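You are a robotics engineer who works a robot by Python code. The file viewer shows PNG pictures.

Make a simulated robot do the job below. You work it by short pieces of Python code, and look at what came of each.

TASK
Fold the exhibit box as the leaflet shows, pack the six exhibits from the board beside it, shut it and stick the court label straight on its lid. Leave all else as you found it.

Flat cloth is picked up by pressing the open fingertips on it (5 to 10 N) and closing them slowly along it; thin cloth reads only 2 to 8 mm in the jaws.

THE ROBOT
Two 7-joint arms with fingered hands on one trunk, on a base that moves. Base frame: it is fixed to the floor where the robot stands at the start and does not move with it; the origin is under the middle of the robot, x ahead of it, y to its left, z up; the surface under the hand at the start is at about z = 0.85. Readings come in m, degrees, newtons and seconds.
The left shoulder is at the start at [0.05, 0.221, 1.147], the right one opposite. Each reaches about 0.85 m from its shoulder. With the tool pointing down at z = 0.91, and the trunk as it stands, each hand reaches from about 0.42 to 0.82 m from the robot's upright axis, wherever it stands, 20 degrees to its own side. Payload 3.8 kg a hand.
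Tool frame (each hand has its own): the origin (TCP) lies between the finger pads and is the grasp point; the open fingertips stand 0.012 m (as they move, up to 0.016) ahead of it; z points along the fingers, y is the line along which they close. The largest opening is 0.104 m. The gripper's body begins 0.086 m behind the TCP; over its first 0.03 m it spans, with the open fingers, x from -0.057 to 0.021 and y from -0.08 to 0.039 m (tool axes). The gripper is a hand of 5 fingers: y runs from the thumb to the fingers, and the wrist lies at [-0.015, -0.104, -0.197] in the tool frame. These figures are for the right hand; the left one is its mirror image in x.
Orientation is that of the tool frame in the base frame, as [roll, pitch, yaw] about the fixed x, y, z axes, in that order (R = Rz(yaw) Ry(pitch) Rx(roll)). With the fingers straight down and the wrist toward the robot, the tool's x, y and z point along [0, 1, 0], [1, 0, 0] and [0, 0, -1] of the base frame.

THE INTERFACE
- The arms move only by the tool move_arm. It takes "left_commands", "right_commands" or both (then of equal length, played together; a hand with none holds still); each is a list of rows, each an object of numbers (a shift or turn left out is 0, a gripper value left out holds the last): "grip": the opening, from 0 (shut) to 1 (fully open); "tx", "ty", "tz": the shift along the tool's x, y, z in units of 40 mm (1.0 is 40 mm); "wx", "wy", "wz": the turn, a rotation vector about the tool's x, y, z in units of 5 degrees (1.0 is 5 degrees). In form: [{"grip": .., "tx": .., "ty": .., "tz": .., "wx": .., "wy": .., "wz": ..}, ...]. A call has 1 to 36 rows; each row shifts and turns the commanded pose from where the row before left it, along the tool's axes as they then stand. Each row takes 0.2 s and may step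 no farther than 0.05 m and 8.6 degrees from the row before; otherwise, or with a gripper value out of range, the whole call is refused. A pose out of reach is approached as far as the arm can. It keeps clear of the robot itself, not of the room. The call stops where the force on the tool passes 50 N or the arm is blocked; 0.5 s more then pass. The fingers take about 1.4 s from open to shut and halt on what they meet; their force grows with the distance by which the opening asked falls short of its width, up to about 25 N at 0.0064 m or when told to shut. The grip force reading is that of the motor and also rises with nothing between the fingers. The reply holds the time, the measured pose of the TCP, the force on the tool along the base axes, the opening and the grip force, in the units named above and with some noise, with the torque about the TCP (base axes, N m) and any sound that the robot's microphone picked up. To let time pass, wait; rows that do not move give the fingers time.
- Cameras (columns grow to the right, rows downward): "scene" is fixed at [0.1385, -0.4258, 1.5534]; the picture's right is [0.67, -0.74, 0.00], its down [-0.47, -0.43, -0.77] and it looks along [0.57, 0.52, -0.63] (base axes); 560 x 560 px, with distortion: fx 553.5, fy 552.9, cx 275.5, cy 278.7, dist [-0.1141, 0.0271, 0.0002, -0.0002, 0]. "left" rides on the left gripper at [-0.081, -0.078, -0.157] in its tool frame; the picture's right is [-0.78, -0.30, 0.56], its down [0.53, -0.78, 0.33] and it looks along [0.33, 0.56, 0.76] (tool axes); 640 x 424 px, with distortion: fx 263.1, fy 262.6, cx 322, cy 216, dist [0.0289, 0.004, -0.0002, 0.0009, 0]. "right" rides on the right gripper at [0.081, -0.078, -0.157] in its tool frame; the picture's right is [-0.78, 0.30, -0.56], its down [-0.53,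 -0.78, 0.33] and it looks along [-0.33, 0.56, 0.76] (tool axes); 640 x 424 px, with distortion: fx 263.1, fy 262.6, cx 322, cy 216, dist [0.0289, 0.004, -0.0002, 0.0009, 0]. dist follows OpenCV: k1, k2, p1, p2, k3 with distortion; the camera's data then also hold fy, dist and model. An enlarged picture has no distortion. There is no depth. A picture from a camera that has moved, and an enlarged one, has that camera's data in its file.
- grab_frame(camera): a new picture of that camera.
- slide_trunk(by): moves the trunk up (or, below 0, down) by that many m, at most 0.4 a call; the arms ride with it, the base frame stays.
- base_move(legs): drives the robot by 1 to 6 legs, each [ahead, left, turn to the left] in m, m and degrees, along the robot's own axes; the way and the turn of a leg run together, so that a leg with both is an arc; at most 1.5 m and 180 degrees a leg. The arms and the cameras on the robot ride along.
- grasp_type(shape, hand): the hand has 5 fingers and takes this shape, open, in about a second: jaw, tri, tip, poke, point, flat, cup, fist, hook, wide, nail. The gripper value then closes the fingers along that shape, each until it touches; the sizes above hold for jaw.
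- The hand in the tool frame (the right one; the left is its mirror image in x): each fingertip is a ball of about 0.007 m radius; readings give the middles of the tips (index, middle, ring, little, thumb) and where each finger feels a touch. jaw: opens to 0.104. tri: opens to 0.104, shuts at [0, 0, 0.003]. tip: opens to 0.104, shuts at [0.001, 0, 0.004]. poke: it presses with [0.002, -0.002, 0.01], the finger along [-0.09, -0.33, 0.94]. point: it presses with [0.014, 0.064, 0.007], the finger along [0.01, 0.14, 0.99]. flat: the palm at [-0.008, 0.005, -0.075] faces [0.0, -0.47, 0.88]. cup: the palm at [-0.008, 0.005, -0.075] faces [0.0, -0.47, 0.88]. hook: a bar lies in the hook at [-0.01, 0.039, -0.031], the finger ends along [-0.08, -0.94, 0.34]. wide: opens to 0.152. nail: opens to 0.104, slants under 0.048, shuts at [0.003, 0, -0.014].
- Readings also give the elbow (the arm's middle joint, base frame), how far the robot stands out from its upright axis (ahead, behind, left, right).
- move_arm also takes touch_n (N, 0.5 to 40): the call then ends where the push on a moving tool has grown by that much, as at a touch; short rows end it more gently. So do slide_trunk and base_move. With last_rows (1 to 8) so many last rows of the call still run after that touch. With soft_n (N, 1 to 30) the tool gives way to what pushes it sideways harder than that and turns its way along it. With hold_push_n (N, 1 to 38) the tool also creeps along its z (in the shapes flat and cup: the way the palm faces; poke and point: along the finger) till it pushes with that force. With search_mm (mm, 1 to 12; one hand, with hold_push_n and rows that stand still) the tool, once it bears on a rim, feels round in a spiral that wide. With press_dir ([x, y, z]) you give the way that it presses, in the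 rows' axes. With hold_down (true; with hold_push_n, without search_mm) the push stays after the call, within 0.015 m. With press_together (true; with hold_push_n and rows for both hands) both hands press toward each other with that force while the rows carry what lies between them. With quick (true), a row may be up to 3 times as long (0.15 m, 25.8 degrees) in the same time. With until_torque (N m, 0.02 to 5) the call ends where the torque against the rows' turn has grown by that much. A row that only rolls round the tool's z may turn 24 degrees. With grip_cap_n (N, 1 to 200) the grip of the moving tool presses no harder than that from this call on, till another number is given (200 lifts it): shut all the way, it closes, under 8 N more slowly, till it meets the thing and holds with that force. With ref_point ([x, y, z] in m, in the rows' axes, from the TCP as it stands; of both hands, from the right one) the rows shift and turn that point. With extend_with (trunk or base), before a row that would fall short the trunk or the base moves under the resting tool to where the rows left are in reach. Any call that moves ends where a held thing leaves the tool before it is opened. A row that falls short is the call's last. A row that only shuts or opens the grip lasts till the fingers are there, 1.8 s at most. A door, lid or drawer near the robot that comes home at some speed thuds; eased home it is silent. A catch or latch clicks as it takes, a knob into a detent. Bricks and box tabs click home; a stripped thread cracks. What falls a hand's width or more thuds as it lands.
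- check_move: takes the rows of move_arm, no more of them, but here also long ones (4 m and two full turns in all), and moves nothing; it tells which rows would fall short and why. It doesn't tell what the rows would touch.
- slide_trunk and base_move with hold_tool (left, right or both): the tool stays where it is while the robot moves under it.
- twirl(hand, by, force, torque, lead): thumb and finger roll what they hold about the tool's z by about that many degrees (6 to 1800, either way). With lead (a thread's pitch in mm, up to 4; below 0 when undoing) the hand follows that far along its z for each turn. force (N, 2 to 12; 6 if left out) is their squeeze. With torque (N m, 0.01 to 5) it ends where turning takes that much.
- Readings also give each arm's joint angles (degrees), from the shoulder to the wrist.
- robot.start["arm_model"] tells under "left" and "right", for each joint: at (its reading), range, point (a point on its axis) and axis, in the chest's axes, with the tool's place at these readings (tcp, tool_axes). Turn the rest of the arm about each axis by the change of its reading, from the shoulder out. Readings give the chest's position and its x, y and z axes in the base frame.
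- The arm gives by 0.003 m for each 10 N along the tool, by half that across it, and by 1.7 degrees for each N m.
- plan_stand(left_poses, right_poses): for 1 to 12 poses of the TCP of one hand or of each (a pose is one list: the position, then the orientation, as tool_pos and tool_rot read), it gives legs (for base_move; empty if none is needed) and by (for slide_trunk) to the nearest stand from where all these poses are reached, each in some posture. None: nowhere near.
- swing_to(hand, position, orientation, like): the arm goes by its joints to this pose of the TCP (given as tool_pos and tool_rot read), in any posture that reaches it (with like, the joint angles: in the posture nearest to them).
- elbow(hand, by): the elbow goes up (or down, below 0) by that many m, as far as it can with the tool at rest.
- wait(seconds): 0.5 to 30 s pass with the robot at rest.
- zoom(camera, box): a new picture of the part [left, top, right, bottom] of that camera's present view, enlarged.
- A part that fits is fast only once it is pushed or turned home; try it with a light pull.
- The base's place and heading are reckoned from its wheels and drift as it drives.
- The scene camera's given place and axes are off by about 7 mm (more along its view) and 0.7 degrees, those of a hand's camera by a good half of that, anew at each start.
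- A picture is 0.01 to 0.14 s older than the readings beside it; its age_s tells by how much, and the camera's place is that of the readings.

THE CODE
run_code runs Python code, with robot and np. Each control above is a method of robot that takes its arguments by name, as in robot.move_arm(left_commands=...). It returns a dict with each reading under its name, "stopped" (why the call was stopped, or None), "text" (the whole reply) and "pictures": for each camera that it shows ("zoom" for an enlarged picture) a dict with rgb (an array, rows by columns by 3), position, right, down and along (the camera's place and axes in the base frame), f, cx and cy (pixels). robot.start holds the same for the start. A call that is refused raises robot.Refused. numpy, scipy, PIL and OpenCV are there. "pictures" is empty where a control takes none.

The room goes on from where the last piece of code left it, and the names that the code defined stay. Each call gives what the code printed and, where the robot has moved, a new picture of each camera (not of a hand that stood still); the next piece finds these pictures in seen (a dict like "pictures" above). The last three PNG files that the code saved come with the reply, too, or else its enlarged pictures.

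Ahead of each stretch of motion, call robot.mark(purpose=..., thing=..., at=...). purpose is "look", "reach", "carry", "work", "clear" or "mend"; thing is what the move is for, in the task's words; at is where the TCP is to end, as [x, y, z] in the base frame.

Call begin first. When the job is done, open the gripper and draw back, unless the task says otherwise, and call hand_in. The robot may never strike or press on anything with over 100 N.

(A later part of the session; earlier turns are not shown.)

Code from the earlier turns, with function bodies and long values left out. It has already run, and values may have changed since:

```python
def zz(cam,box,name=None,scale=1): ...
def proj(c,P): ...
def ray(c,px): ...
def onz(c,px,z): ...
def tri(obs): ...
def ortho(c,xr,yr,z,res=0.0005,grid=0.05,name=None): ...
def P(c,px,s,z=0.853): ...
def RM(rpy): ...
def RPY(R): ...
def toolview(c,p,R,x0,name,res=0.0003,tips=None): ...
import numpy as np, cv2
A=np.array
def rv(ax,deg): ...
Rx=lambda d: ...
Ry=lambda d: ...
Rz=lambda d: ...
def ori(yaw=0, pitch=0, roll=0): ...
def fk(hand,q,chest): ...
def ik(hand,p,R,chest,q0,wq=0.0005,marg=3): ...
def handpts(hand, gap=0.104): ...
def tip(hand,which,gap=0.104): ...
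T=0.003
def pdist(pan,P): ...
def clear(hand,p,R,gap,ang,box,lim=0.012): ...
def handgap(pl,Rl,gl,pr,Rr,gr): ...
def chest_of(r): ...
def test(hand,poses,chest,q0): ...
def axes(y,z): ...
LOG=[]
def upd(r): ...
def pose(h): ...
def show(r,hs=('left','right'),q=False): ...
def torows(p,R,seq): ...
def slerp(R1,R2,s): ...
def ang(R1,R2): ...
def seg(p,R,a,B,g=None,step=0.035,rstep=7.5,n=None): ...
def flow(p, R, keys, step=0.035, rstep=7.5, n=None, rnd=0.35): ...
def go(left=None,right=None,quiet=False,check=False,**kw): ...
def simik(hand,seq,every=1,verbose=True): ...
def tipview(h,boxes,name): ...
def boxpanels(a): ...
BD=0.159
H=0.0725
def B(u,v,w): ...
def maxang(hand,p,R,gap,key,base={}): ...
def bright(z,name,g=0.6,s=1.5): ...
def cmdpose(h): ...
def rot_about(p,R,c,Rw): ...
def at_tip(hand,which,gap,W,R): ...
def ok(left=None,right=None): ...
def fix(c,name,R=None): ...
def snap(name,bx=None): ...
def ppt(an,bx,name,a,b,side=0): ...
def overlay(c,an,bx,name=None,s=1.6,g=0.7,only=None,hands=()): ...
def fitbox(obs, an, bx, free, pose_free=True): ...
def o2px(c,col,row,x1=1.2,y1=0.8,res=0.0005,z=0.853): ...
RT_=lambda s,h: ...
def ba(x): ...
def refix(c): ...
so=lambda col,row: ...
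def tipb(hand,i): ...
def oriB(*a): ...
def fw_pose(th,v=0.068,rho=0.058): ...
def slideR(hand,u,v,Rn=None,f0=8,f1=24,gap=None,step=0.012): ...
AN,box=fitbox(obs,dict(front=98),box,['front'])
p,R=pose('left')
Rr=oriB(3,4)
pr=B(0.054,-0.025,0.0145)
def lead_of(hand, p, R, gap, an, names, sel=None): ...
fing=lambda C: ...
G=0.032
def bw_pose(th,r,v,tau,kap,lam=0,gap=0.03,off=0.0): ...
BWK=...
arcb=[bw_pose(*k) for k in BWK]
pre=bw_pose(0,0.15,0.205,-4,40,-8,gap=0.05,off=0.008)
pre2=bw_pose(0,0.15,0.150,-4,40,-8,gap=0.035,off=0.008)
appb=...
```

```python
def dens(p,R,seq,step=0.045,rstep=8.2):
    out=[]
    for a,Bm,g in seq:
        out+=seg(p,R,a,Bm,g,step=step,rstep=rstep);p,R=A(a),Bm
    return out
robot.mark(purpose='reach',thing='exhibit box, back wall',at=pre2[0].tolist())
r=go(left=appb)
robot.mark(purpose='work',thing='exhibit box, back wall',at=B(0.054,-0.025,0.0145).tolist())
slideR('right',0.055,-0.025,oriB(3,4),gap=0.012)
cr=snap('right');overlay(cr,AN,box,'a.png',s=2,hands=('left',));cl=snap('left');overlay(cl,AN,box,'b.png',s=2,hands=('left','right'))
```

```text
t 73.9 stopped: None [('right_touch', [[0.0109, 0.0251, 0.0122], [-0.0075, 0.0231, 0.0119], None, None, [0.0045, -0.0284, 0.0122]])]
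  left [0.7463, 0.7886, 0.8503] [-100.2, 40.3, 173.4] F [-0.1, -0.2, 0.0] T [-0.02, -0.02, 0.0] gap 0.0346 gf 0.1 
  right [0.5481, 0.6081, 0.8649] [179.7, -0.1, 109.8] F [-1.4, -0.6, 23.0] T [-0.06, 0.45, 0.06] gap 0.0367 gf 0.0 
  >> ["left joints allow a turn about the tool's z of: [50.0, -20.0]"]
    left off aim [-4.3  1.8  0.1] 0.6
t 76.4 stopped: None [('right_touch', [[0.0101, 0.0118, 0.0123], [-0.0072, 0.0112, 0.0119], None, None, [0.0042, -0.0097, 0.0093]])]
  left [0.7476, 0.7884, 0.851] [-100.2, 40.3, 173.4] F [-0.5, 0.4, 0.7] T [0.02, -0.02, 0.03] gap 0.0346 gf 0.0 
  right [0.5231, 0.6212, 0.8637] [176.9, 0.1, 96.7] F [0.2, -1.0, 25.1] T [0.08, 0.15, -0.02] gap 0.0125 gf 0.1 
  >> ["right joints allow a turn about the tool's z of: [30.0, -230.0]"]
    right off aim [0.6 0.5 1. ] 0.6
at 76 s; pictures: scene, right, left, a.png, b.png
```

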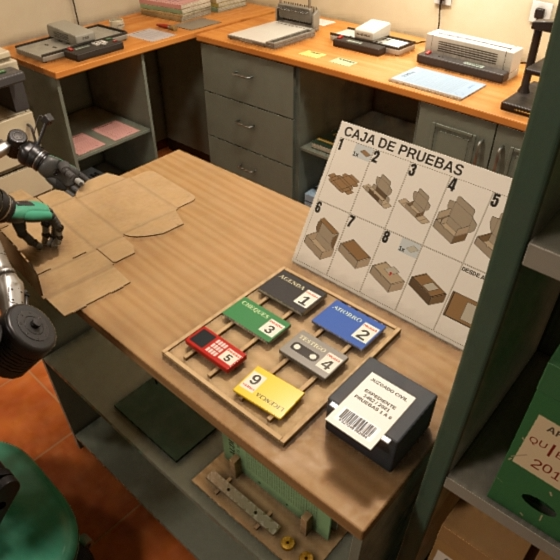

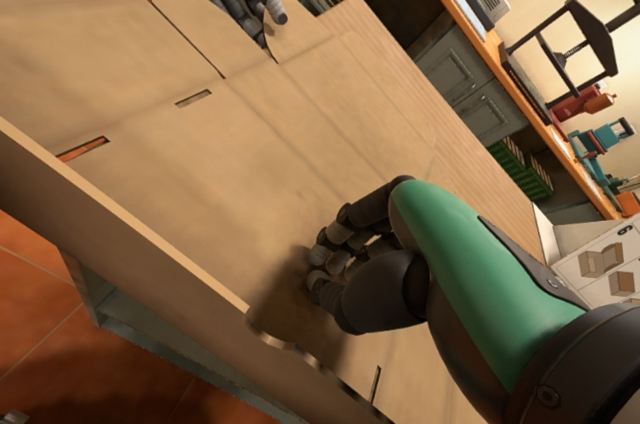

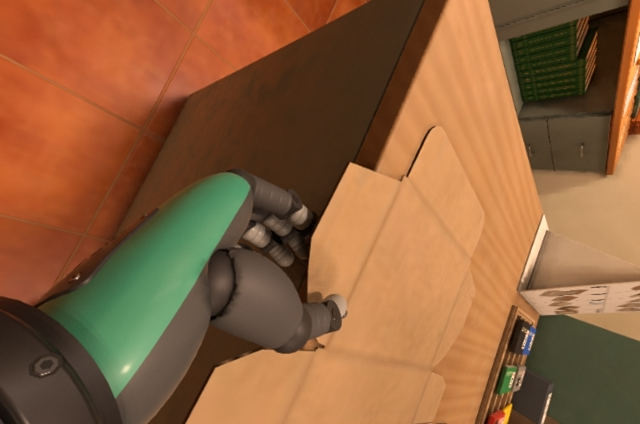

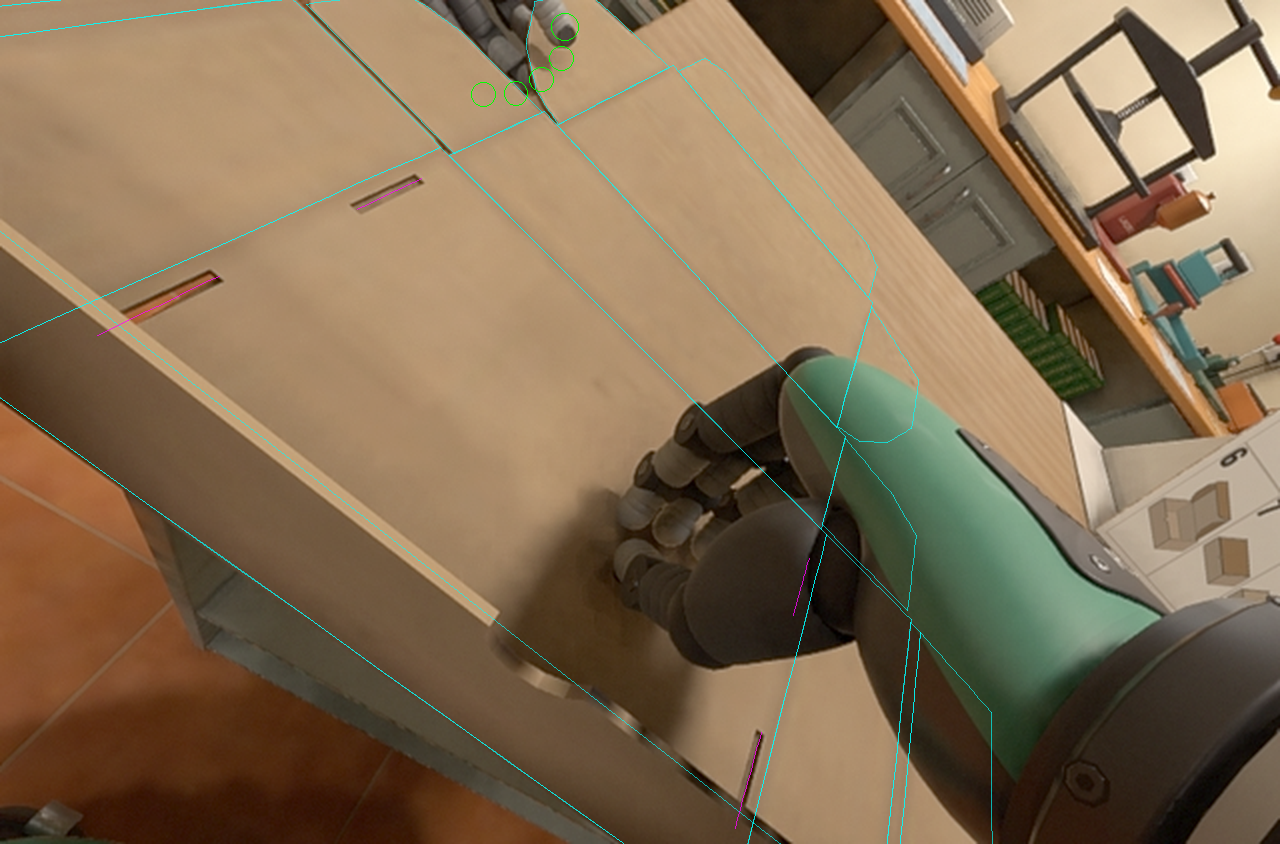

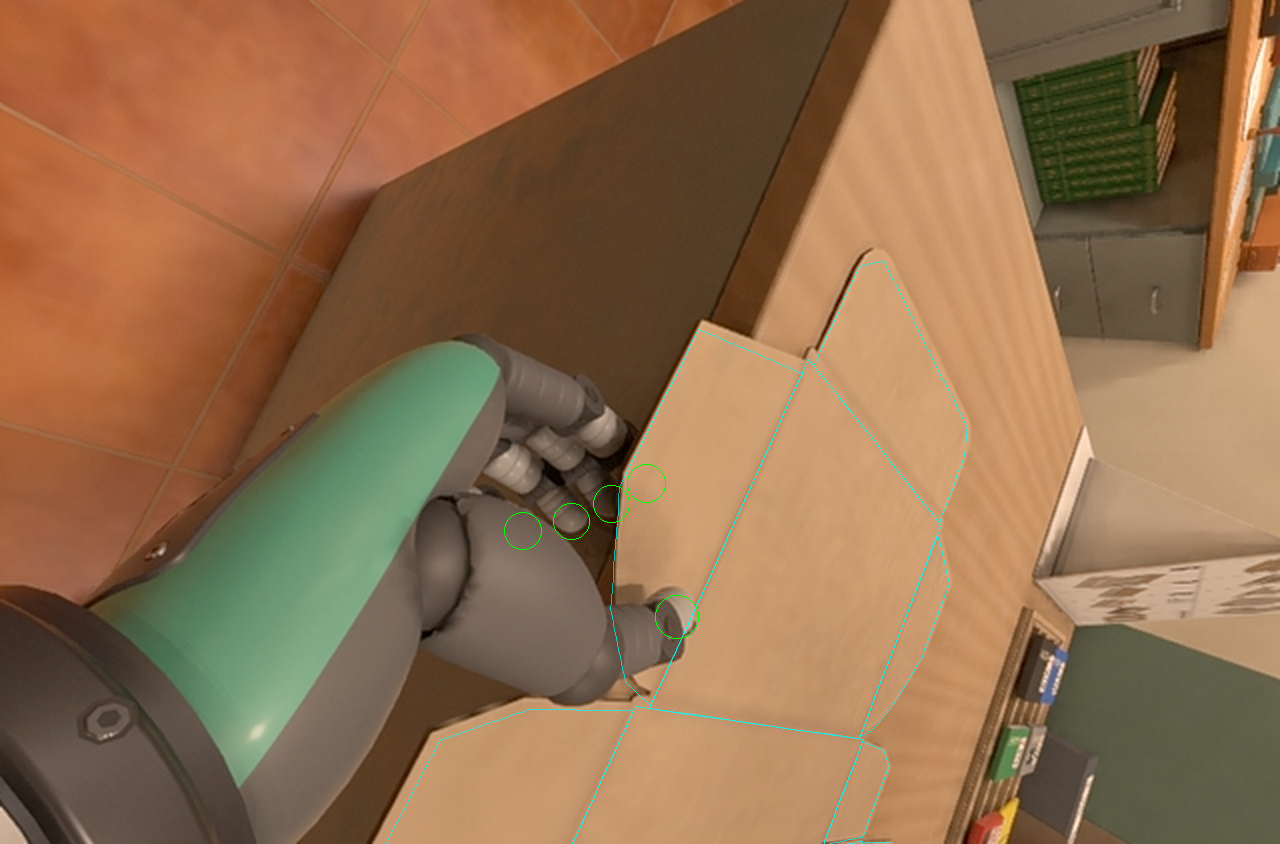

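```python
print(LOG[-2]['text'])
for yaw,pit,u,v in[(3,4,0.055,-0.025),(10,10,0.055,-0.03),(12,6,0.055,-0.04),(8,12,0.058,-0.04)]:
    Rr=oriB(yaw,pit);pr=B(u,v,0.014);print(yaw,pit,maxang('right',pr,Rr,0.012,'front'),maxang('right',pr,Rr,0.012,'back'));simik('right',[(pr,Rr,0)])
```

```text
time_s: 75.3
left_tool_pos: [0.7498, 0.7889, 0.8506]
left_tool_rot: [-100.3, 40.3, 173.2]
left_force: [0.6, 0.6, 0.0]
left_ft_torque: [-0.02, 0.02, 0.03]
left_finger_gap: 0.0346
left_gripper_force: 0.1
left_shape: jaw
left_fingertips: [[-0.0061, 0.0238, 0.0033], [0.011, 0.0249, 0.0039], [0.028, 0.0257, -0.0004], [0.0429, 0.0269, -0.0116], [-0.0001, -0.0248, 0.0032]]
left_joint angles: [56.0, 25.1, -14.2, 39.7, 82.5, -73.3, 46.7]
left_elbow: [0.3496, 0.9037, 0.9918]
right_tool_pos: [0.5225, 0.6207, 0.8627]
right_tool_rot: [177.3, 0.5, 96.8]
right_force: [0.4, -0.6, 2.6]
right_ft_torque: [0.01, 0.02, 0.04]
right_finger_gap: 0.0087
right_gripper_force: 23.1
right_shape: jaw
right_fingertips: [[0.0058, 0.0088, 0.002], [-0.0107, 0.0063, 0.0016], [-0.0268, 0.0128, 0.0012], [-0.0418, 0.0158, -0.012], [-0.0001, 0.0033, -0.0034]]
right_joint angles: [47.1, 13.4, -61.8, 114.3, 8.0, -98.5, 58.1]
right_elbow: [0.3192, 0.3017, 0.9293]
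right joints allow a turn about the tool's z of: [30.0, -230.0]
trunk travel left (down, up): [-0.226, 0.231]
robot x, y, heading: [0.0799, 0.5668, -0.5]
stands out: [0.713, 0.332, 0.473, 0.342]
chest position: [0.0902, 0.5683, 1.1544]
chest axes: [[0.99, -0.0092, -0.1406], [0.0094, 1.0, 0.0006], [0.1406, -0.002, 0.9901]]
stopped in row 5 (right hand): the held thing left the tool; the commanded pose is now the measured one
3 4 93 126
0 [  52.   12.  -69.  114.    7. -104.   72.] err 0.000 0.0 [0.33 0.31 0.95]
10 10 87 126
0 [ 45.  15. -67. 119.  -2. -97.  63.] err 0.000 0.0 [0.31 0.3  0.92]
12 6 93 123
0 [ 50.  19. -68. 120.   8. -97.  65.] err 0.000 0.0 [0.32 0.28 0.94]
8 12 90 126
0 [ 41.  16. -65. 121.  -7. -97.  62.] err 0.000 0.0 [0.29 0.29 0.91]
at 76 s; pictures: none, as the robot has not moved
```

```python
slideR('right',0.056,-0.028,oriB(6,5));print(LOG[-2]['stopped'],tipb('right',4),tipb('right',0))
BWK=BWK[:11]+[(99,0.064,0.108,29,9,4),(110,0.064,0.108,30,8,6),(119,0.064,0.108,30,7,8),(125,0.064,0.108,30,6,9)]
arcb=[bw_pose(*k) for k in BWK]
p,R=pose('left');s1=dens(p,R,arcb[:8],step=0.02)
robot.mark(purpose='work',thing='exhibit box, back wall',at=arcb[-1][0].tolist())
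r=go(left=s1)
an={**AN,'back':52};cr=snap('right');overlay(cr,an,box,'a.png',s=2,hands=('left',));cl=snap('left');overlay(cl,an,box,'b.png',s=2,hands=('left','right'));cs=snap('scene',[0,110,200,330]);overlay(cs,an,box,'c.png',s=2)
```

```text
t 78.4 stopped: None [('right_touch', [None, None, None, None, [0.0023, -0.0221, 0.0126]])]
  left [0.7456, 0.7877, 0.8518] [-100.3, 40.4, 173.2] F [1.2, 0.4, 0.8] T [0.01, 0.0, -0.03] gap 0.0346 gf 0.0 
  right [0.5039, 0.6256, 0.8659] [176.1, 0.0, 91.7] F [-4.7, -2.8, 21.9] T [0.02, 0.56, 0.04] gap 0.0107 gf 0.2 
  >> ["right joints allow a turn about the tool's z of: [20.0, -250.0]"]
    right off aim [-2.8 -0.6 -2. ] 0.7
None [ 0.0377 -0.0329  0.0104] [ 0.067  -0.0224  0.0125]
t 81.5 stopped: None [('left_touch', [[-0.0084, 0.0177, 0.0036], None, None, None, None]), ('right_touch', [[0.0106, 0.014, 0.0121], [-0.0085, 0.0107, 0.0124], None, None, [0.008, -0.0084, 0.0104]])]
  left [0.6477, 0.7635, 0.9059] [-120.9, 54.0, 133.1] F [4.2, -0.9, -2.2] T [0.04, -0.01, 0.02] gap 0.0312 gf 0.1 
  right [0.5053, 0.6283, 0.8642] [175.4, -0.3, 91.8] F [-4.0, 1.0, 22.9] T [0.16, 0.13, -0.01] gap 0.0135 gf 0.1 
  >> ["left joints allow a turn about the tool's z of: [70.0, -80.0]"]
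    left off aim [ 0.7  1.  -1.3] 0.4
at 82 s; pictures: scene, right, left, a.png, b.png, c.png
```

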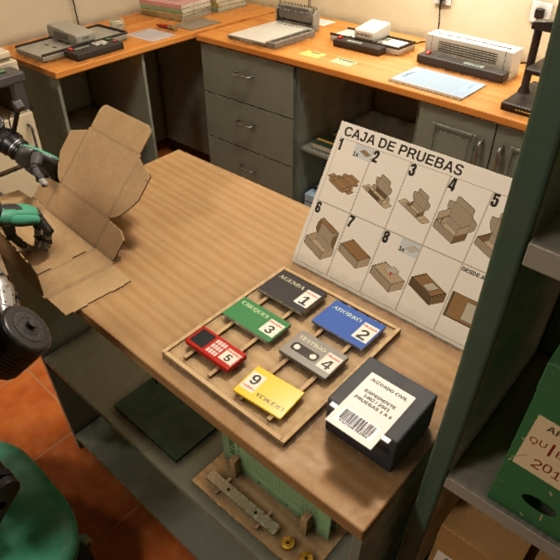

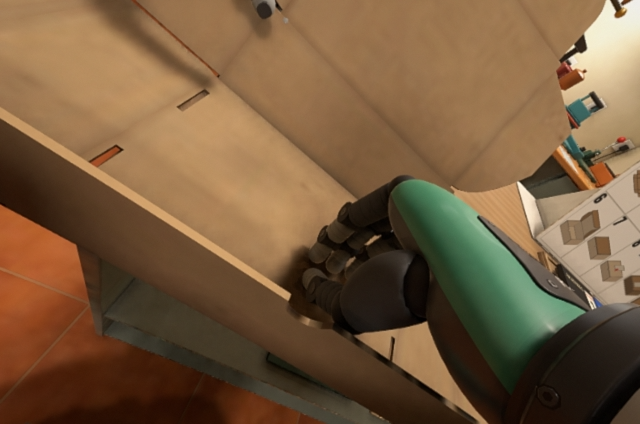

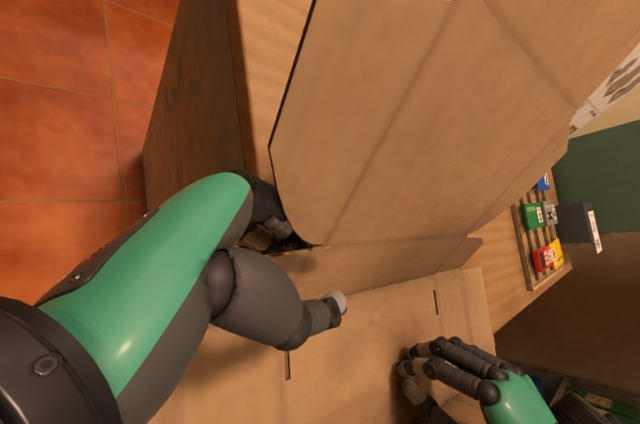

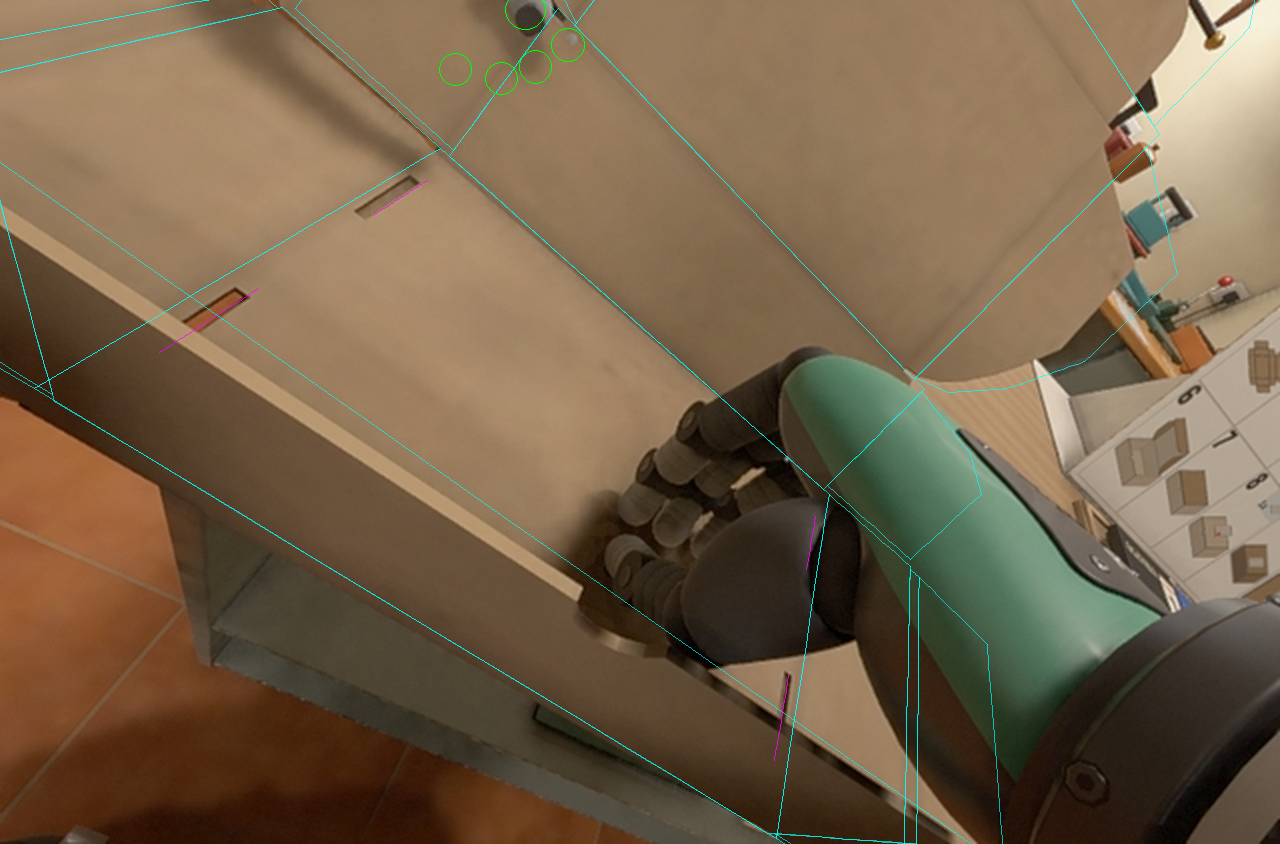

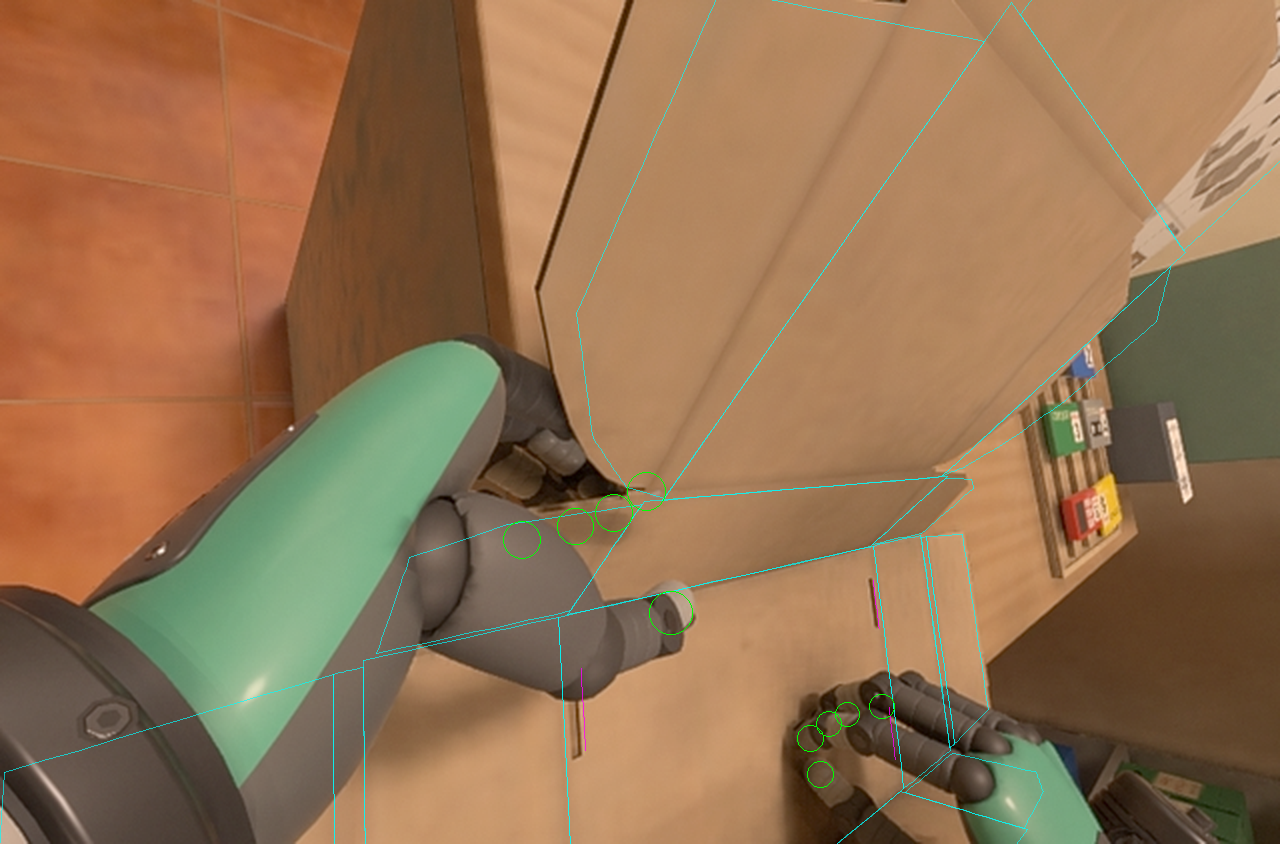

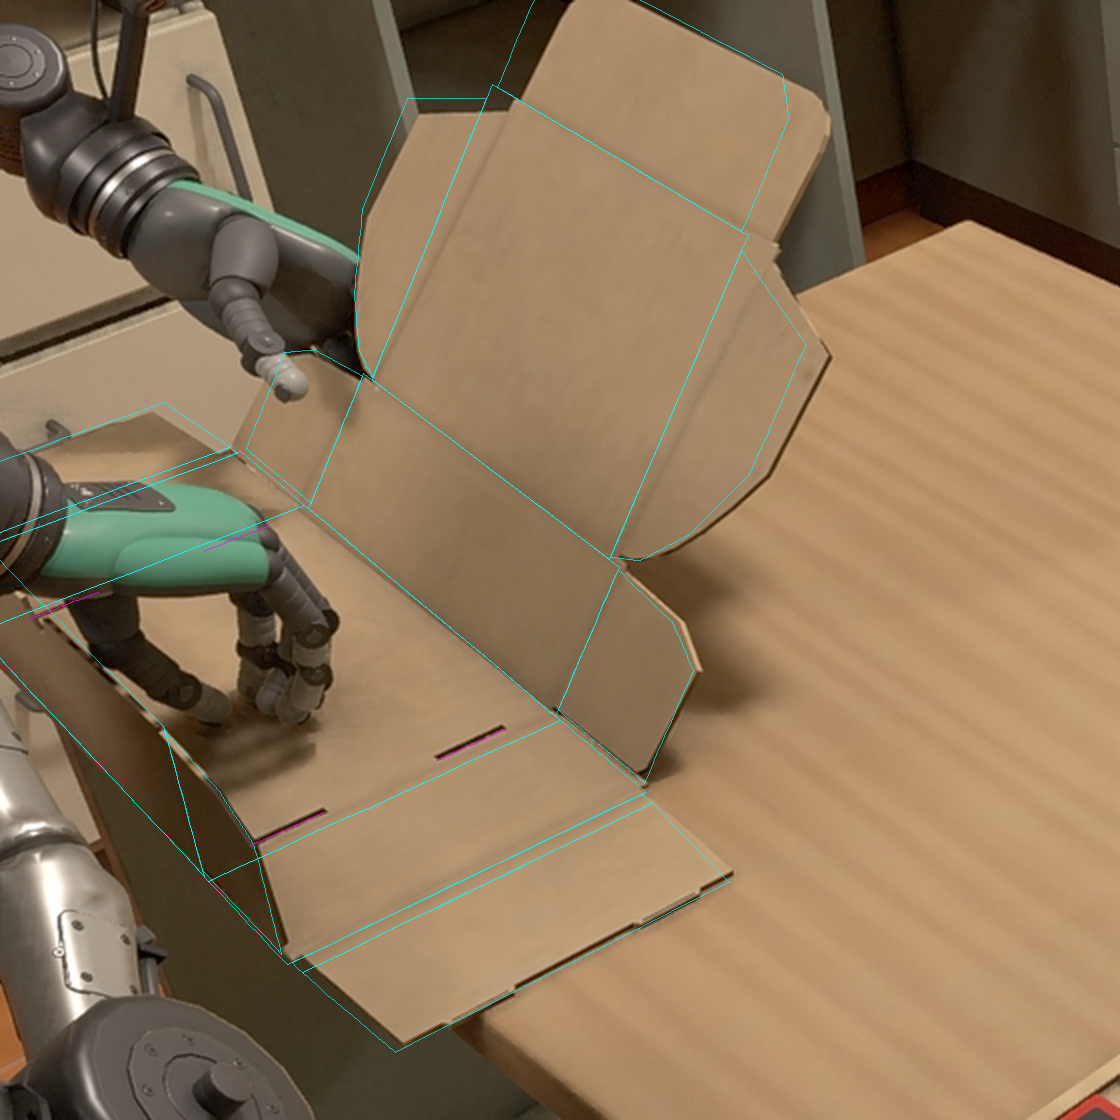

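```python
obs=[(cr,(243,292),'base',0.1165,0.054,1),(cr,(360,213),'base',0.1165,0.105,1),(cr,(416,179),'base',0.1165,0.137,1),(cr,(788,675),'base',-0.1165,0.054,1),(cr,(580,594),'front',0.011,H,0),
 (cs,(503,728),'base',-0.1165,0.137,1),(cs,(254,842),'base',-0.1165,0.022,1),(cs,(620,557),'lid',-0.112,0,1),(cs,(778,243),'lid',-0.111,0.151,1),(cl,(660,490),'lid',0.112,0,1)]
AN,box=fitbox(obs,{**AN,'back':49,'lid':-5},box,['front','back','lid'])
BWK2=[(63,0.063,0.108,26,10,2),(75,0.062,0.106,27,10,2),(87,0.062,0.105,28,10,2),(99,0.062,0.105,29,9,4),(110,0.062,0.105,30,8,6),(119,0.062,0.105,30,7,8),(125,0.062,0.105,30,6,9)]
arcb=[bw_pose(*k) for k in BWK2]
p,R=cmdpose('left');s1=dens(p,R,arcb,step=0.02)
r=go(left=s1+[s1[-1]]*3)
an={**AN,'back':121,'lid':3};cr=snap('right');overlay(cr,an,box,'a.png',s=2,hands=('left',));cl=snap('left');overlay(cl,an,box,'b.png',s=2,hands=('left','right'));cs=snap('scene',[0,110,200,330]);overlay(cs,an,box,'c.png',s=2)
```

```text
pose [ 0.4504  0.6599 -3.7874] {'front': 92.4, 'back': 46.7, 'lid': 0.2} res [1.6 1.7 1.3 0.3 0.7 0.1 0.7 0.8 1.7 3.9]
t 84.9 stopped: None [('left_touch', [[-0.0072, 0.0169, 0.0042], None, None, None, None]), ('right_touch', [None, None, None, None, [0.0044, -0.0171, 0.0116]])]
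  left [0.5746, 0.766, 0.8942] [130.6, 41.5, 35.9] F [1.4, -2.2, 1.7] T [-0.02, 0.0, 0.01] gap 0.0312 gf 0.1 
  right [0.508, 0.6304, 0.8654] [175.5, -0.5, 91.4] F [2.7, 5.8, 23.9] T [0.18, 0.3, -0.09] gap 0.0156 gf 0.0 
  >> ["left joints allow a turn about the tool's z of: [140.0, -200.0]"]
    left off aim [ 1.4 -1.   1.8] 0.5
at 85 s; pictures: scene, left, a.png, b.png, c.png
```

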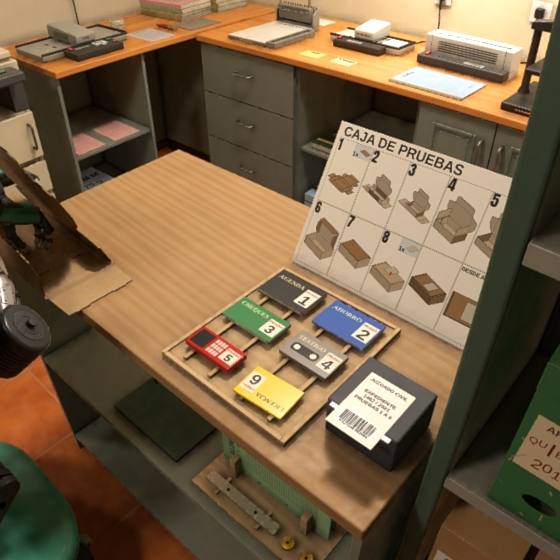

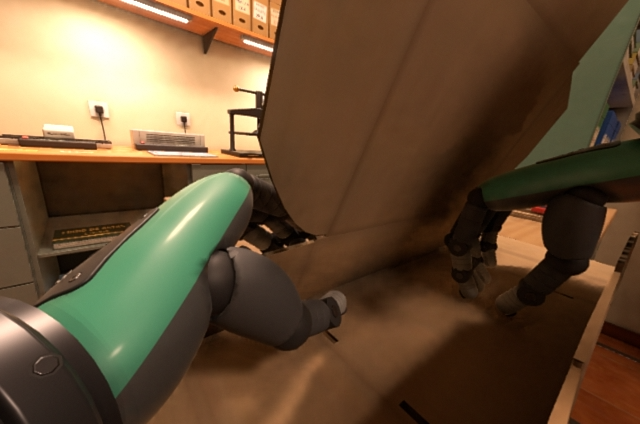

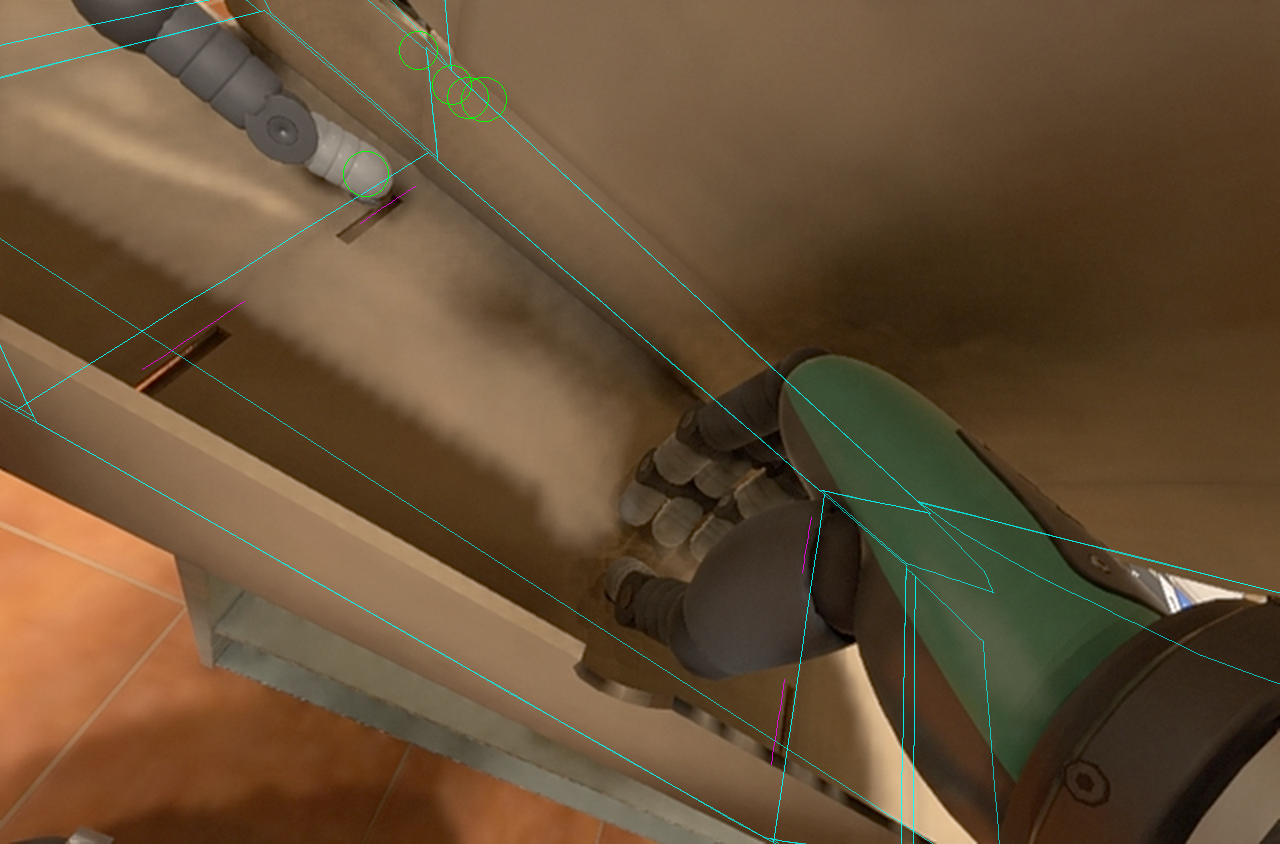

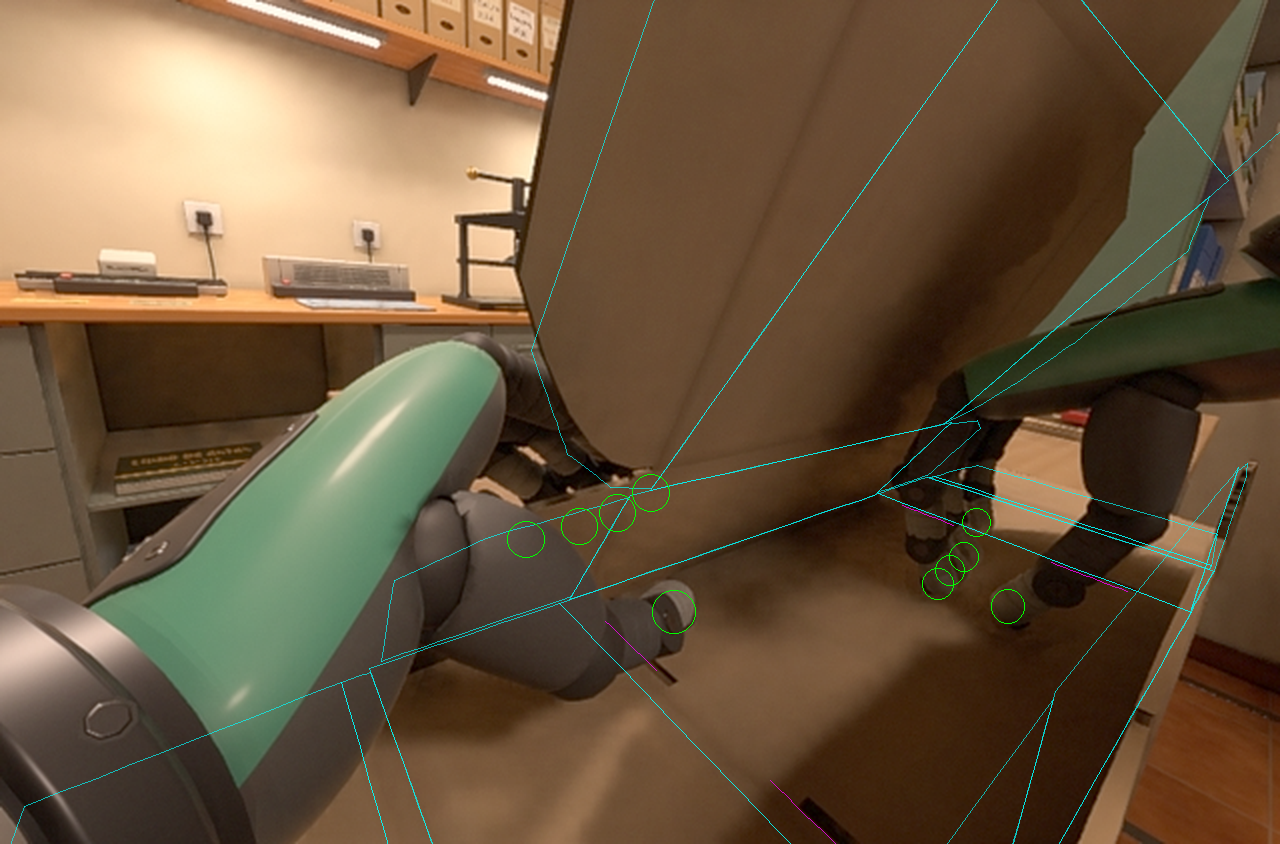

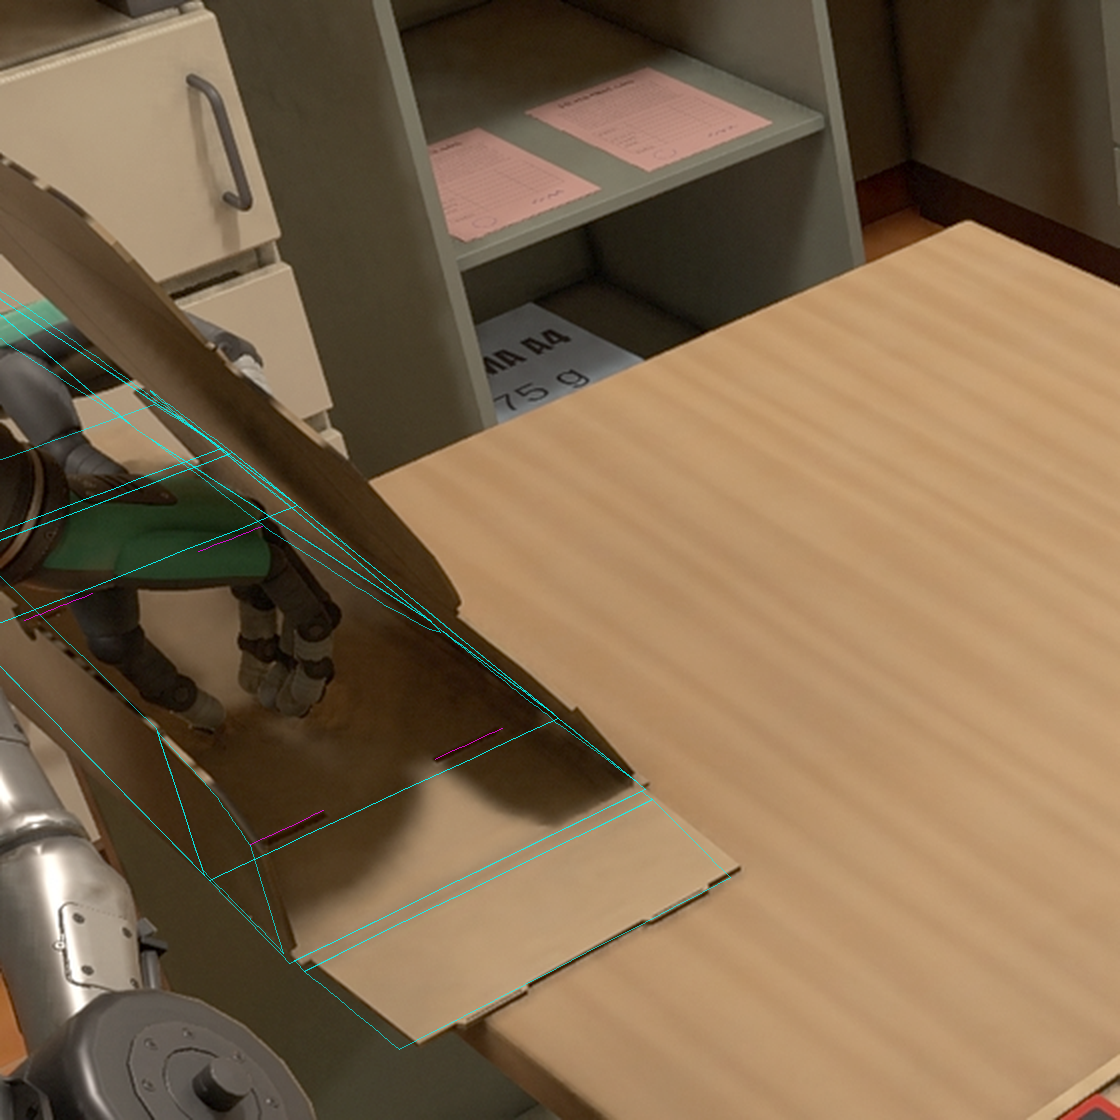

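```python
obs=[(cr,(226,330),'base',0.1165,0.054,1),(cr,(341,239),'base',0.1165,0.105,1),(cr,(400,199),'base',0.1165,0.137,1),(cr,(791,686),'base',-0.1165,0.054,1),(cr,(580,660),'front',0.011,H,0),
 (cl,(655,468),'lid',0.112,0,0),(cl,(674,682),'base',0.1165,0.105,1),(cl,(808,802),'base',0.1165,0.054,1),(cl,(1146,128),'lid',-0.111,0.151,1),(cl,(1127,216),'dustR',0.067,0.064,1),(cl,(517,268),'dustL',0.067,0.064,1),
 (cs,(459,612),'lid',-0.112,0,-1),(cs,(739,868),'innerR',0.153,0.067,1)]
AN,box=fitbox(obs,{**AN,'back':112,'lid':0},box,['front','back','lid'])
print(tipb('left',0),tipb('right',4));print(clear('right',*pose('right'),0.012,AN,box,0.03))
overlay(cl,AN,box,'b.png',s=2);overlay(cs,AN,box,'c.png',s=2)
```

```text
pose [ 0.4371  0.6605 -5.1064] {'front': 96.6, 'back': 108.1, 'lid': 0.7} res [ 1.8  2.1  2.7 13.8  5.1  0.8  3.1  1.5  2.9 55.3  2.9  4.3  8.6]
[0.142  0.1075 0.0575] [ 0.0604 -0.0251  0.0122]
{'base': (2, (0, -13, 2)), 'front': (15, (0, -26, -70)), 'back': (19, (-44, 32, -53)), 'lid': (16, (-11, 30, -78)), 'table': (5, (0, -13, 2))}
at 85 s; pictures: b.png, c.png
```

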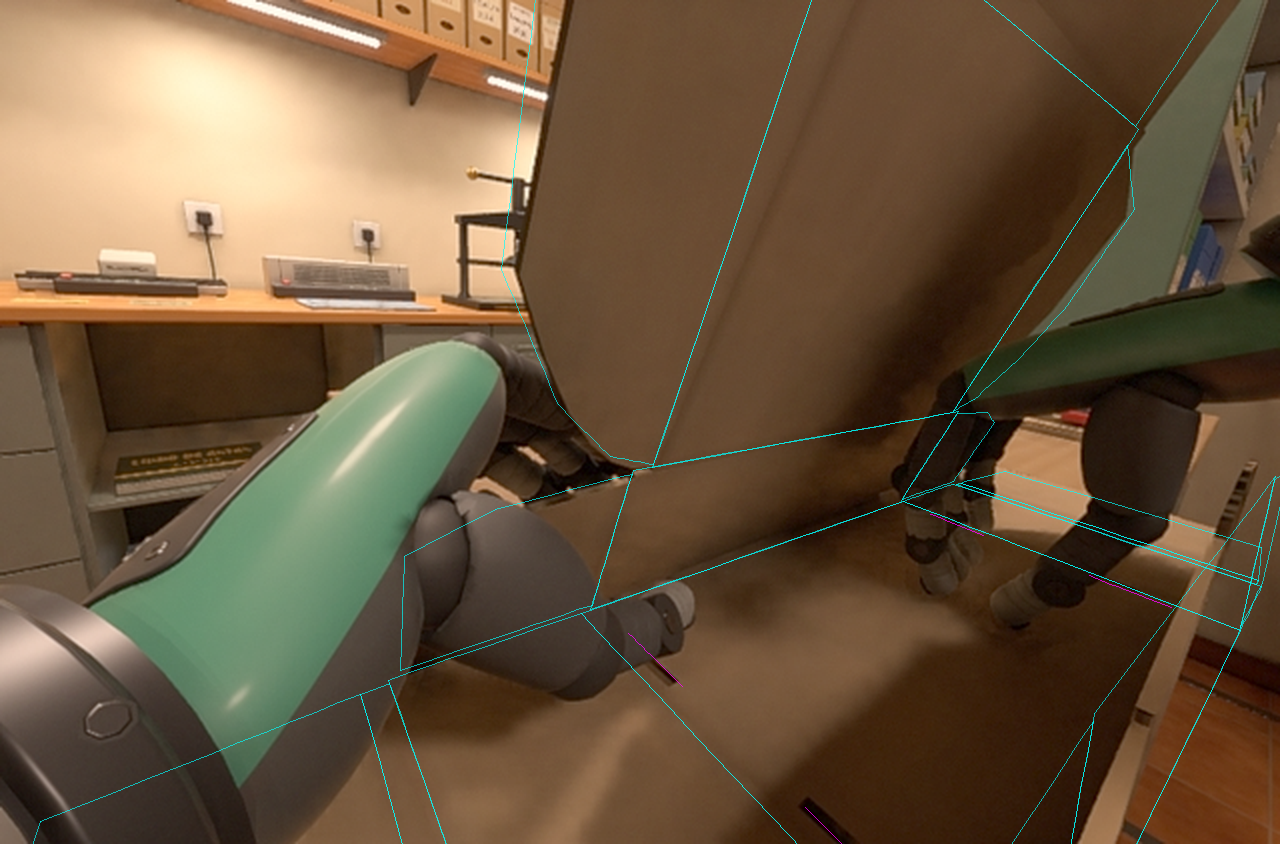

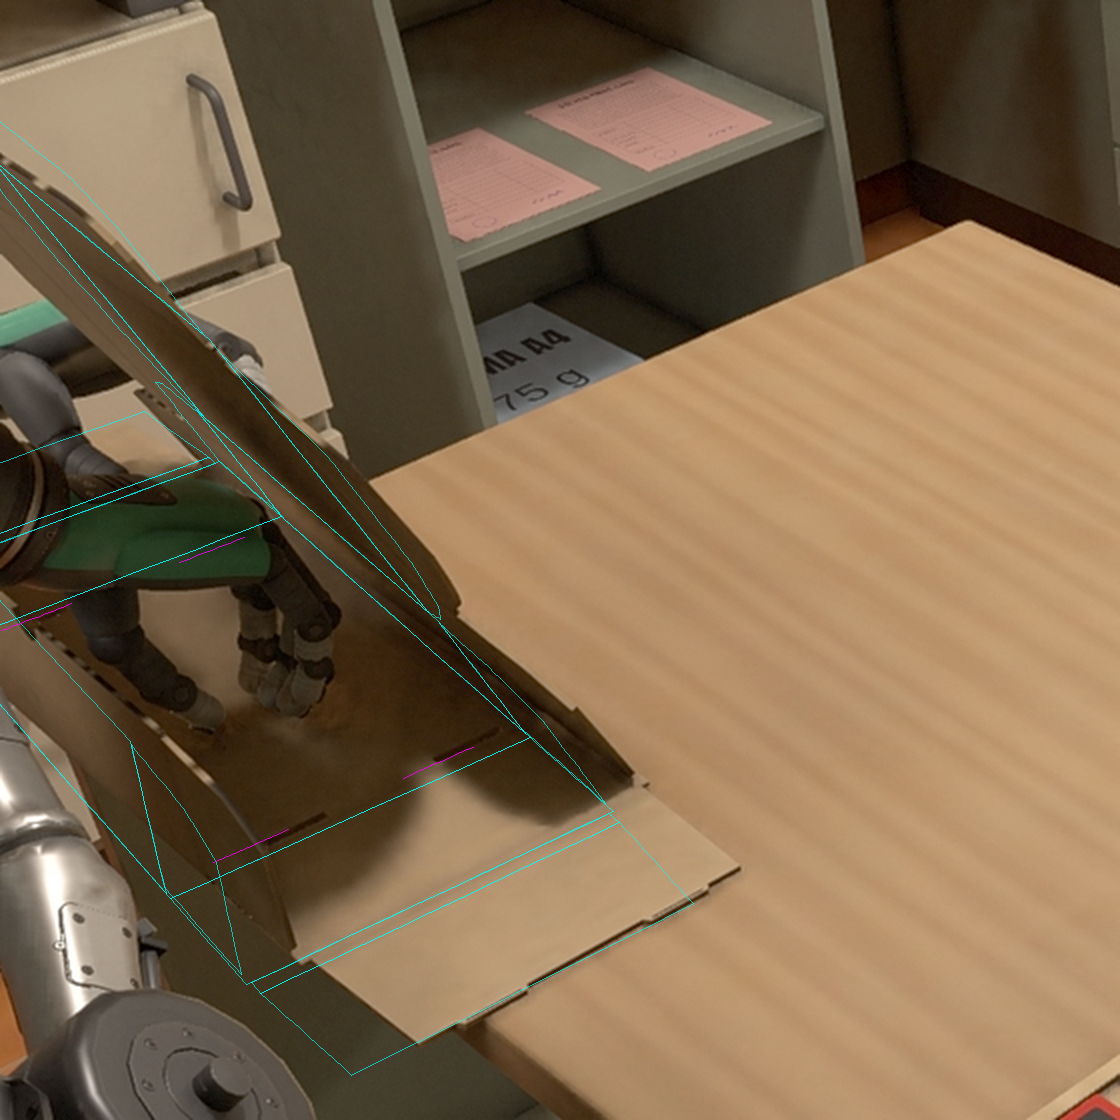

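```python
obs[9]=(cl,(1127,216),'dustR',0.126,0.064,1)
AN,box=fitbox(obs,{**AN,'back':112,'lid':0},box,['front','back','lid'])
print(tipb('left',0),tipb('right',4));print(clear('right',*pose('right'),0.012,AN,box,0.03))
overlay(cl,AN,box,'b.png',s=2);overlay(cs,AN,box,'c.png',s=2)
```

```text
pose [ 0.443   0.6558 -2.3013] {'front': 92.5, 'back': 110.2, 'lid': 2.1} res [0.3 1.4 0.5 3.  1.3 2.1 2.3 0.3 6.8 1.7 3.4 2.3 1.5]
[0.141  0.1048 0.0575] [ 0.053  -0.0236  0.0122]
{'base': (2, (0, -13, 2)), 'front': (13, (0, -26, -70)), 'back': (26, (-44, 32, -53)), 'lid': (18, (-11, 30, -78)), 'table': (5, (0, -13, 2))}
at 85 s; pictures: b.png, c.png
```

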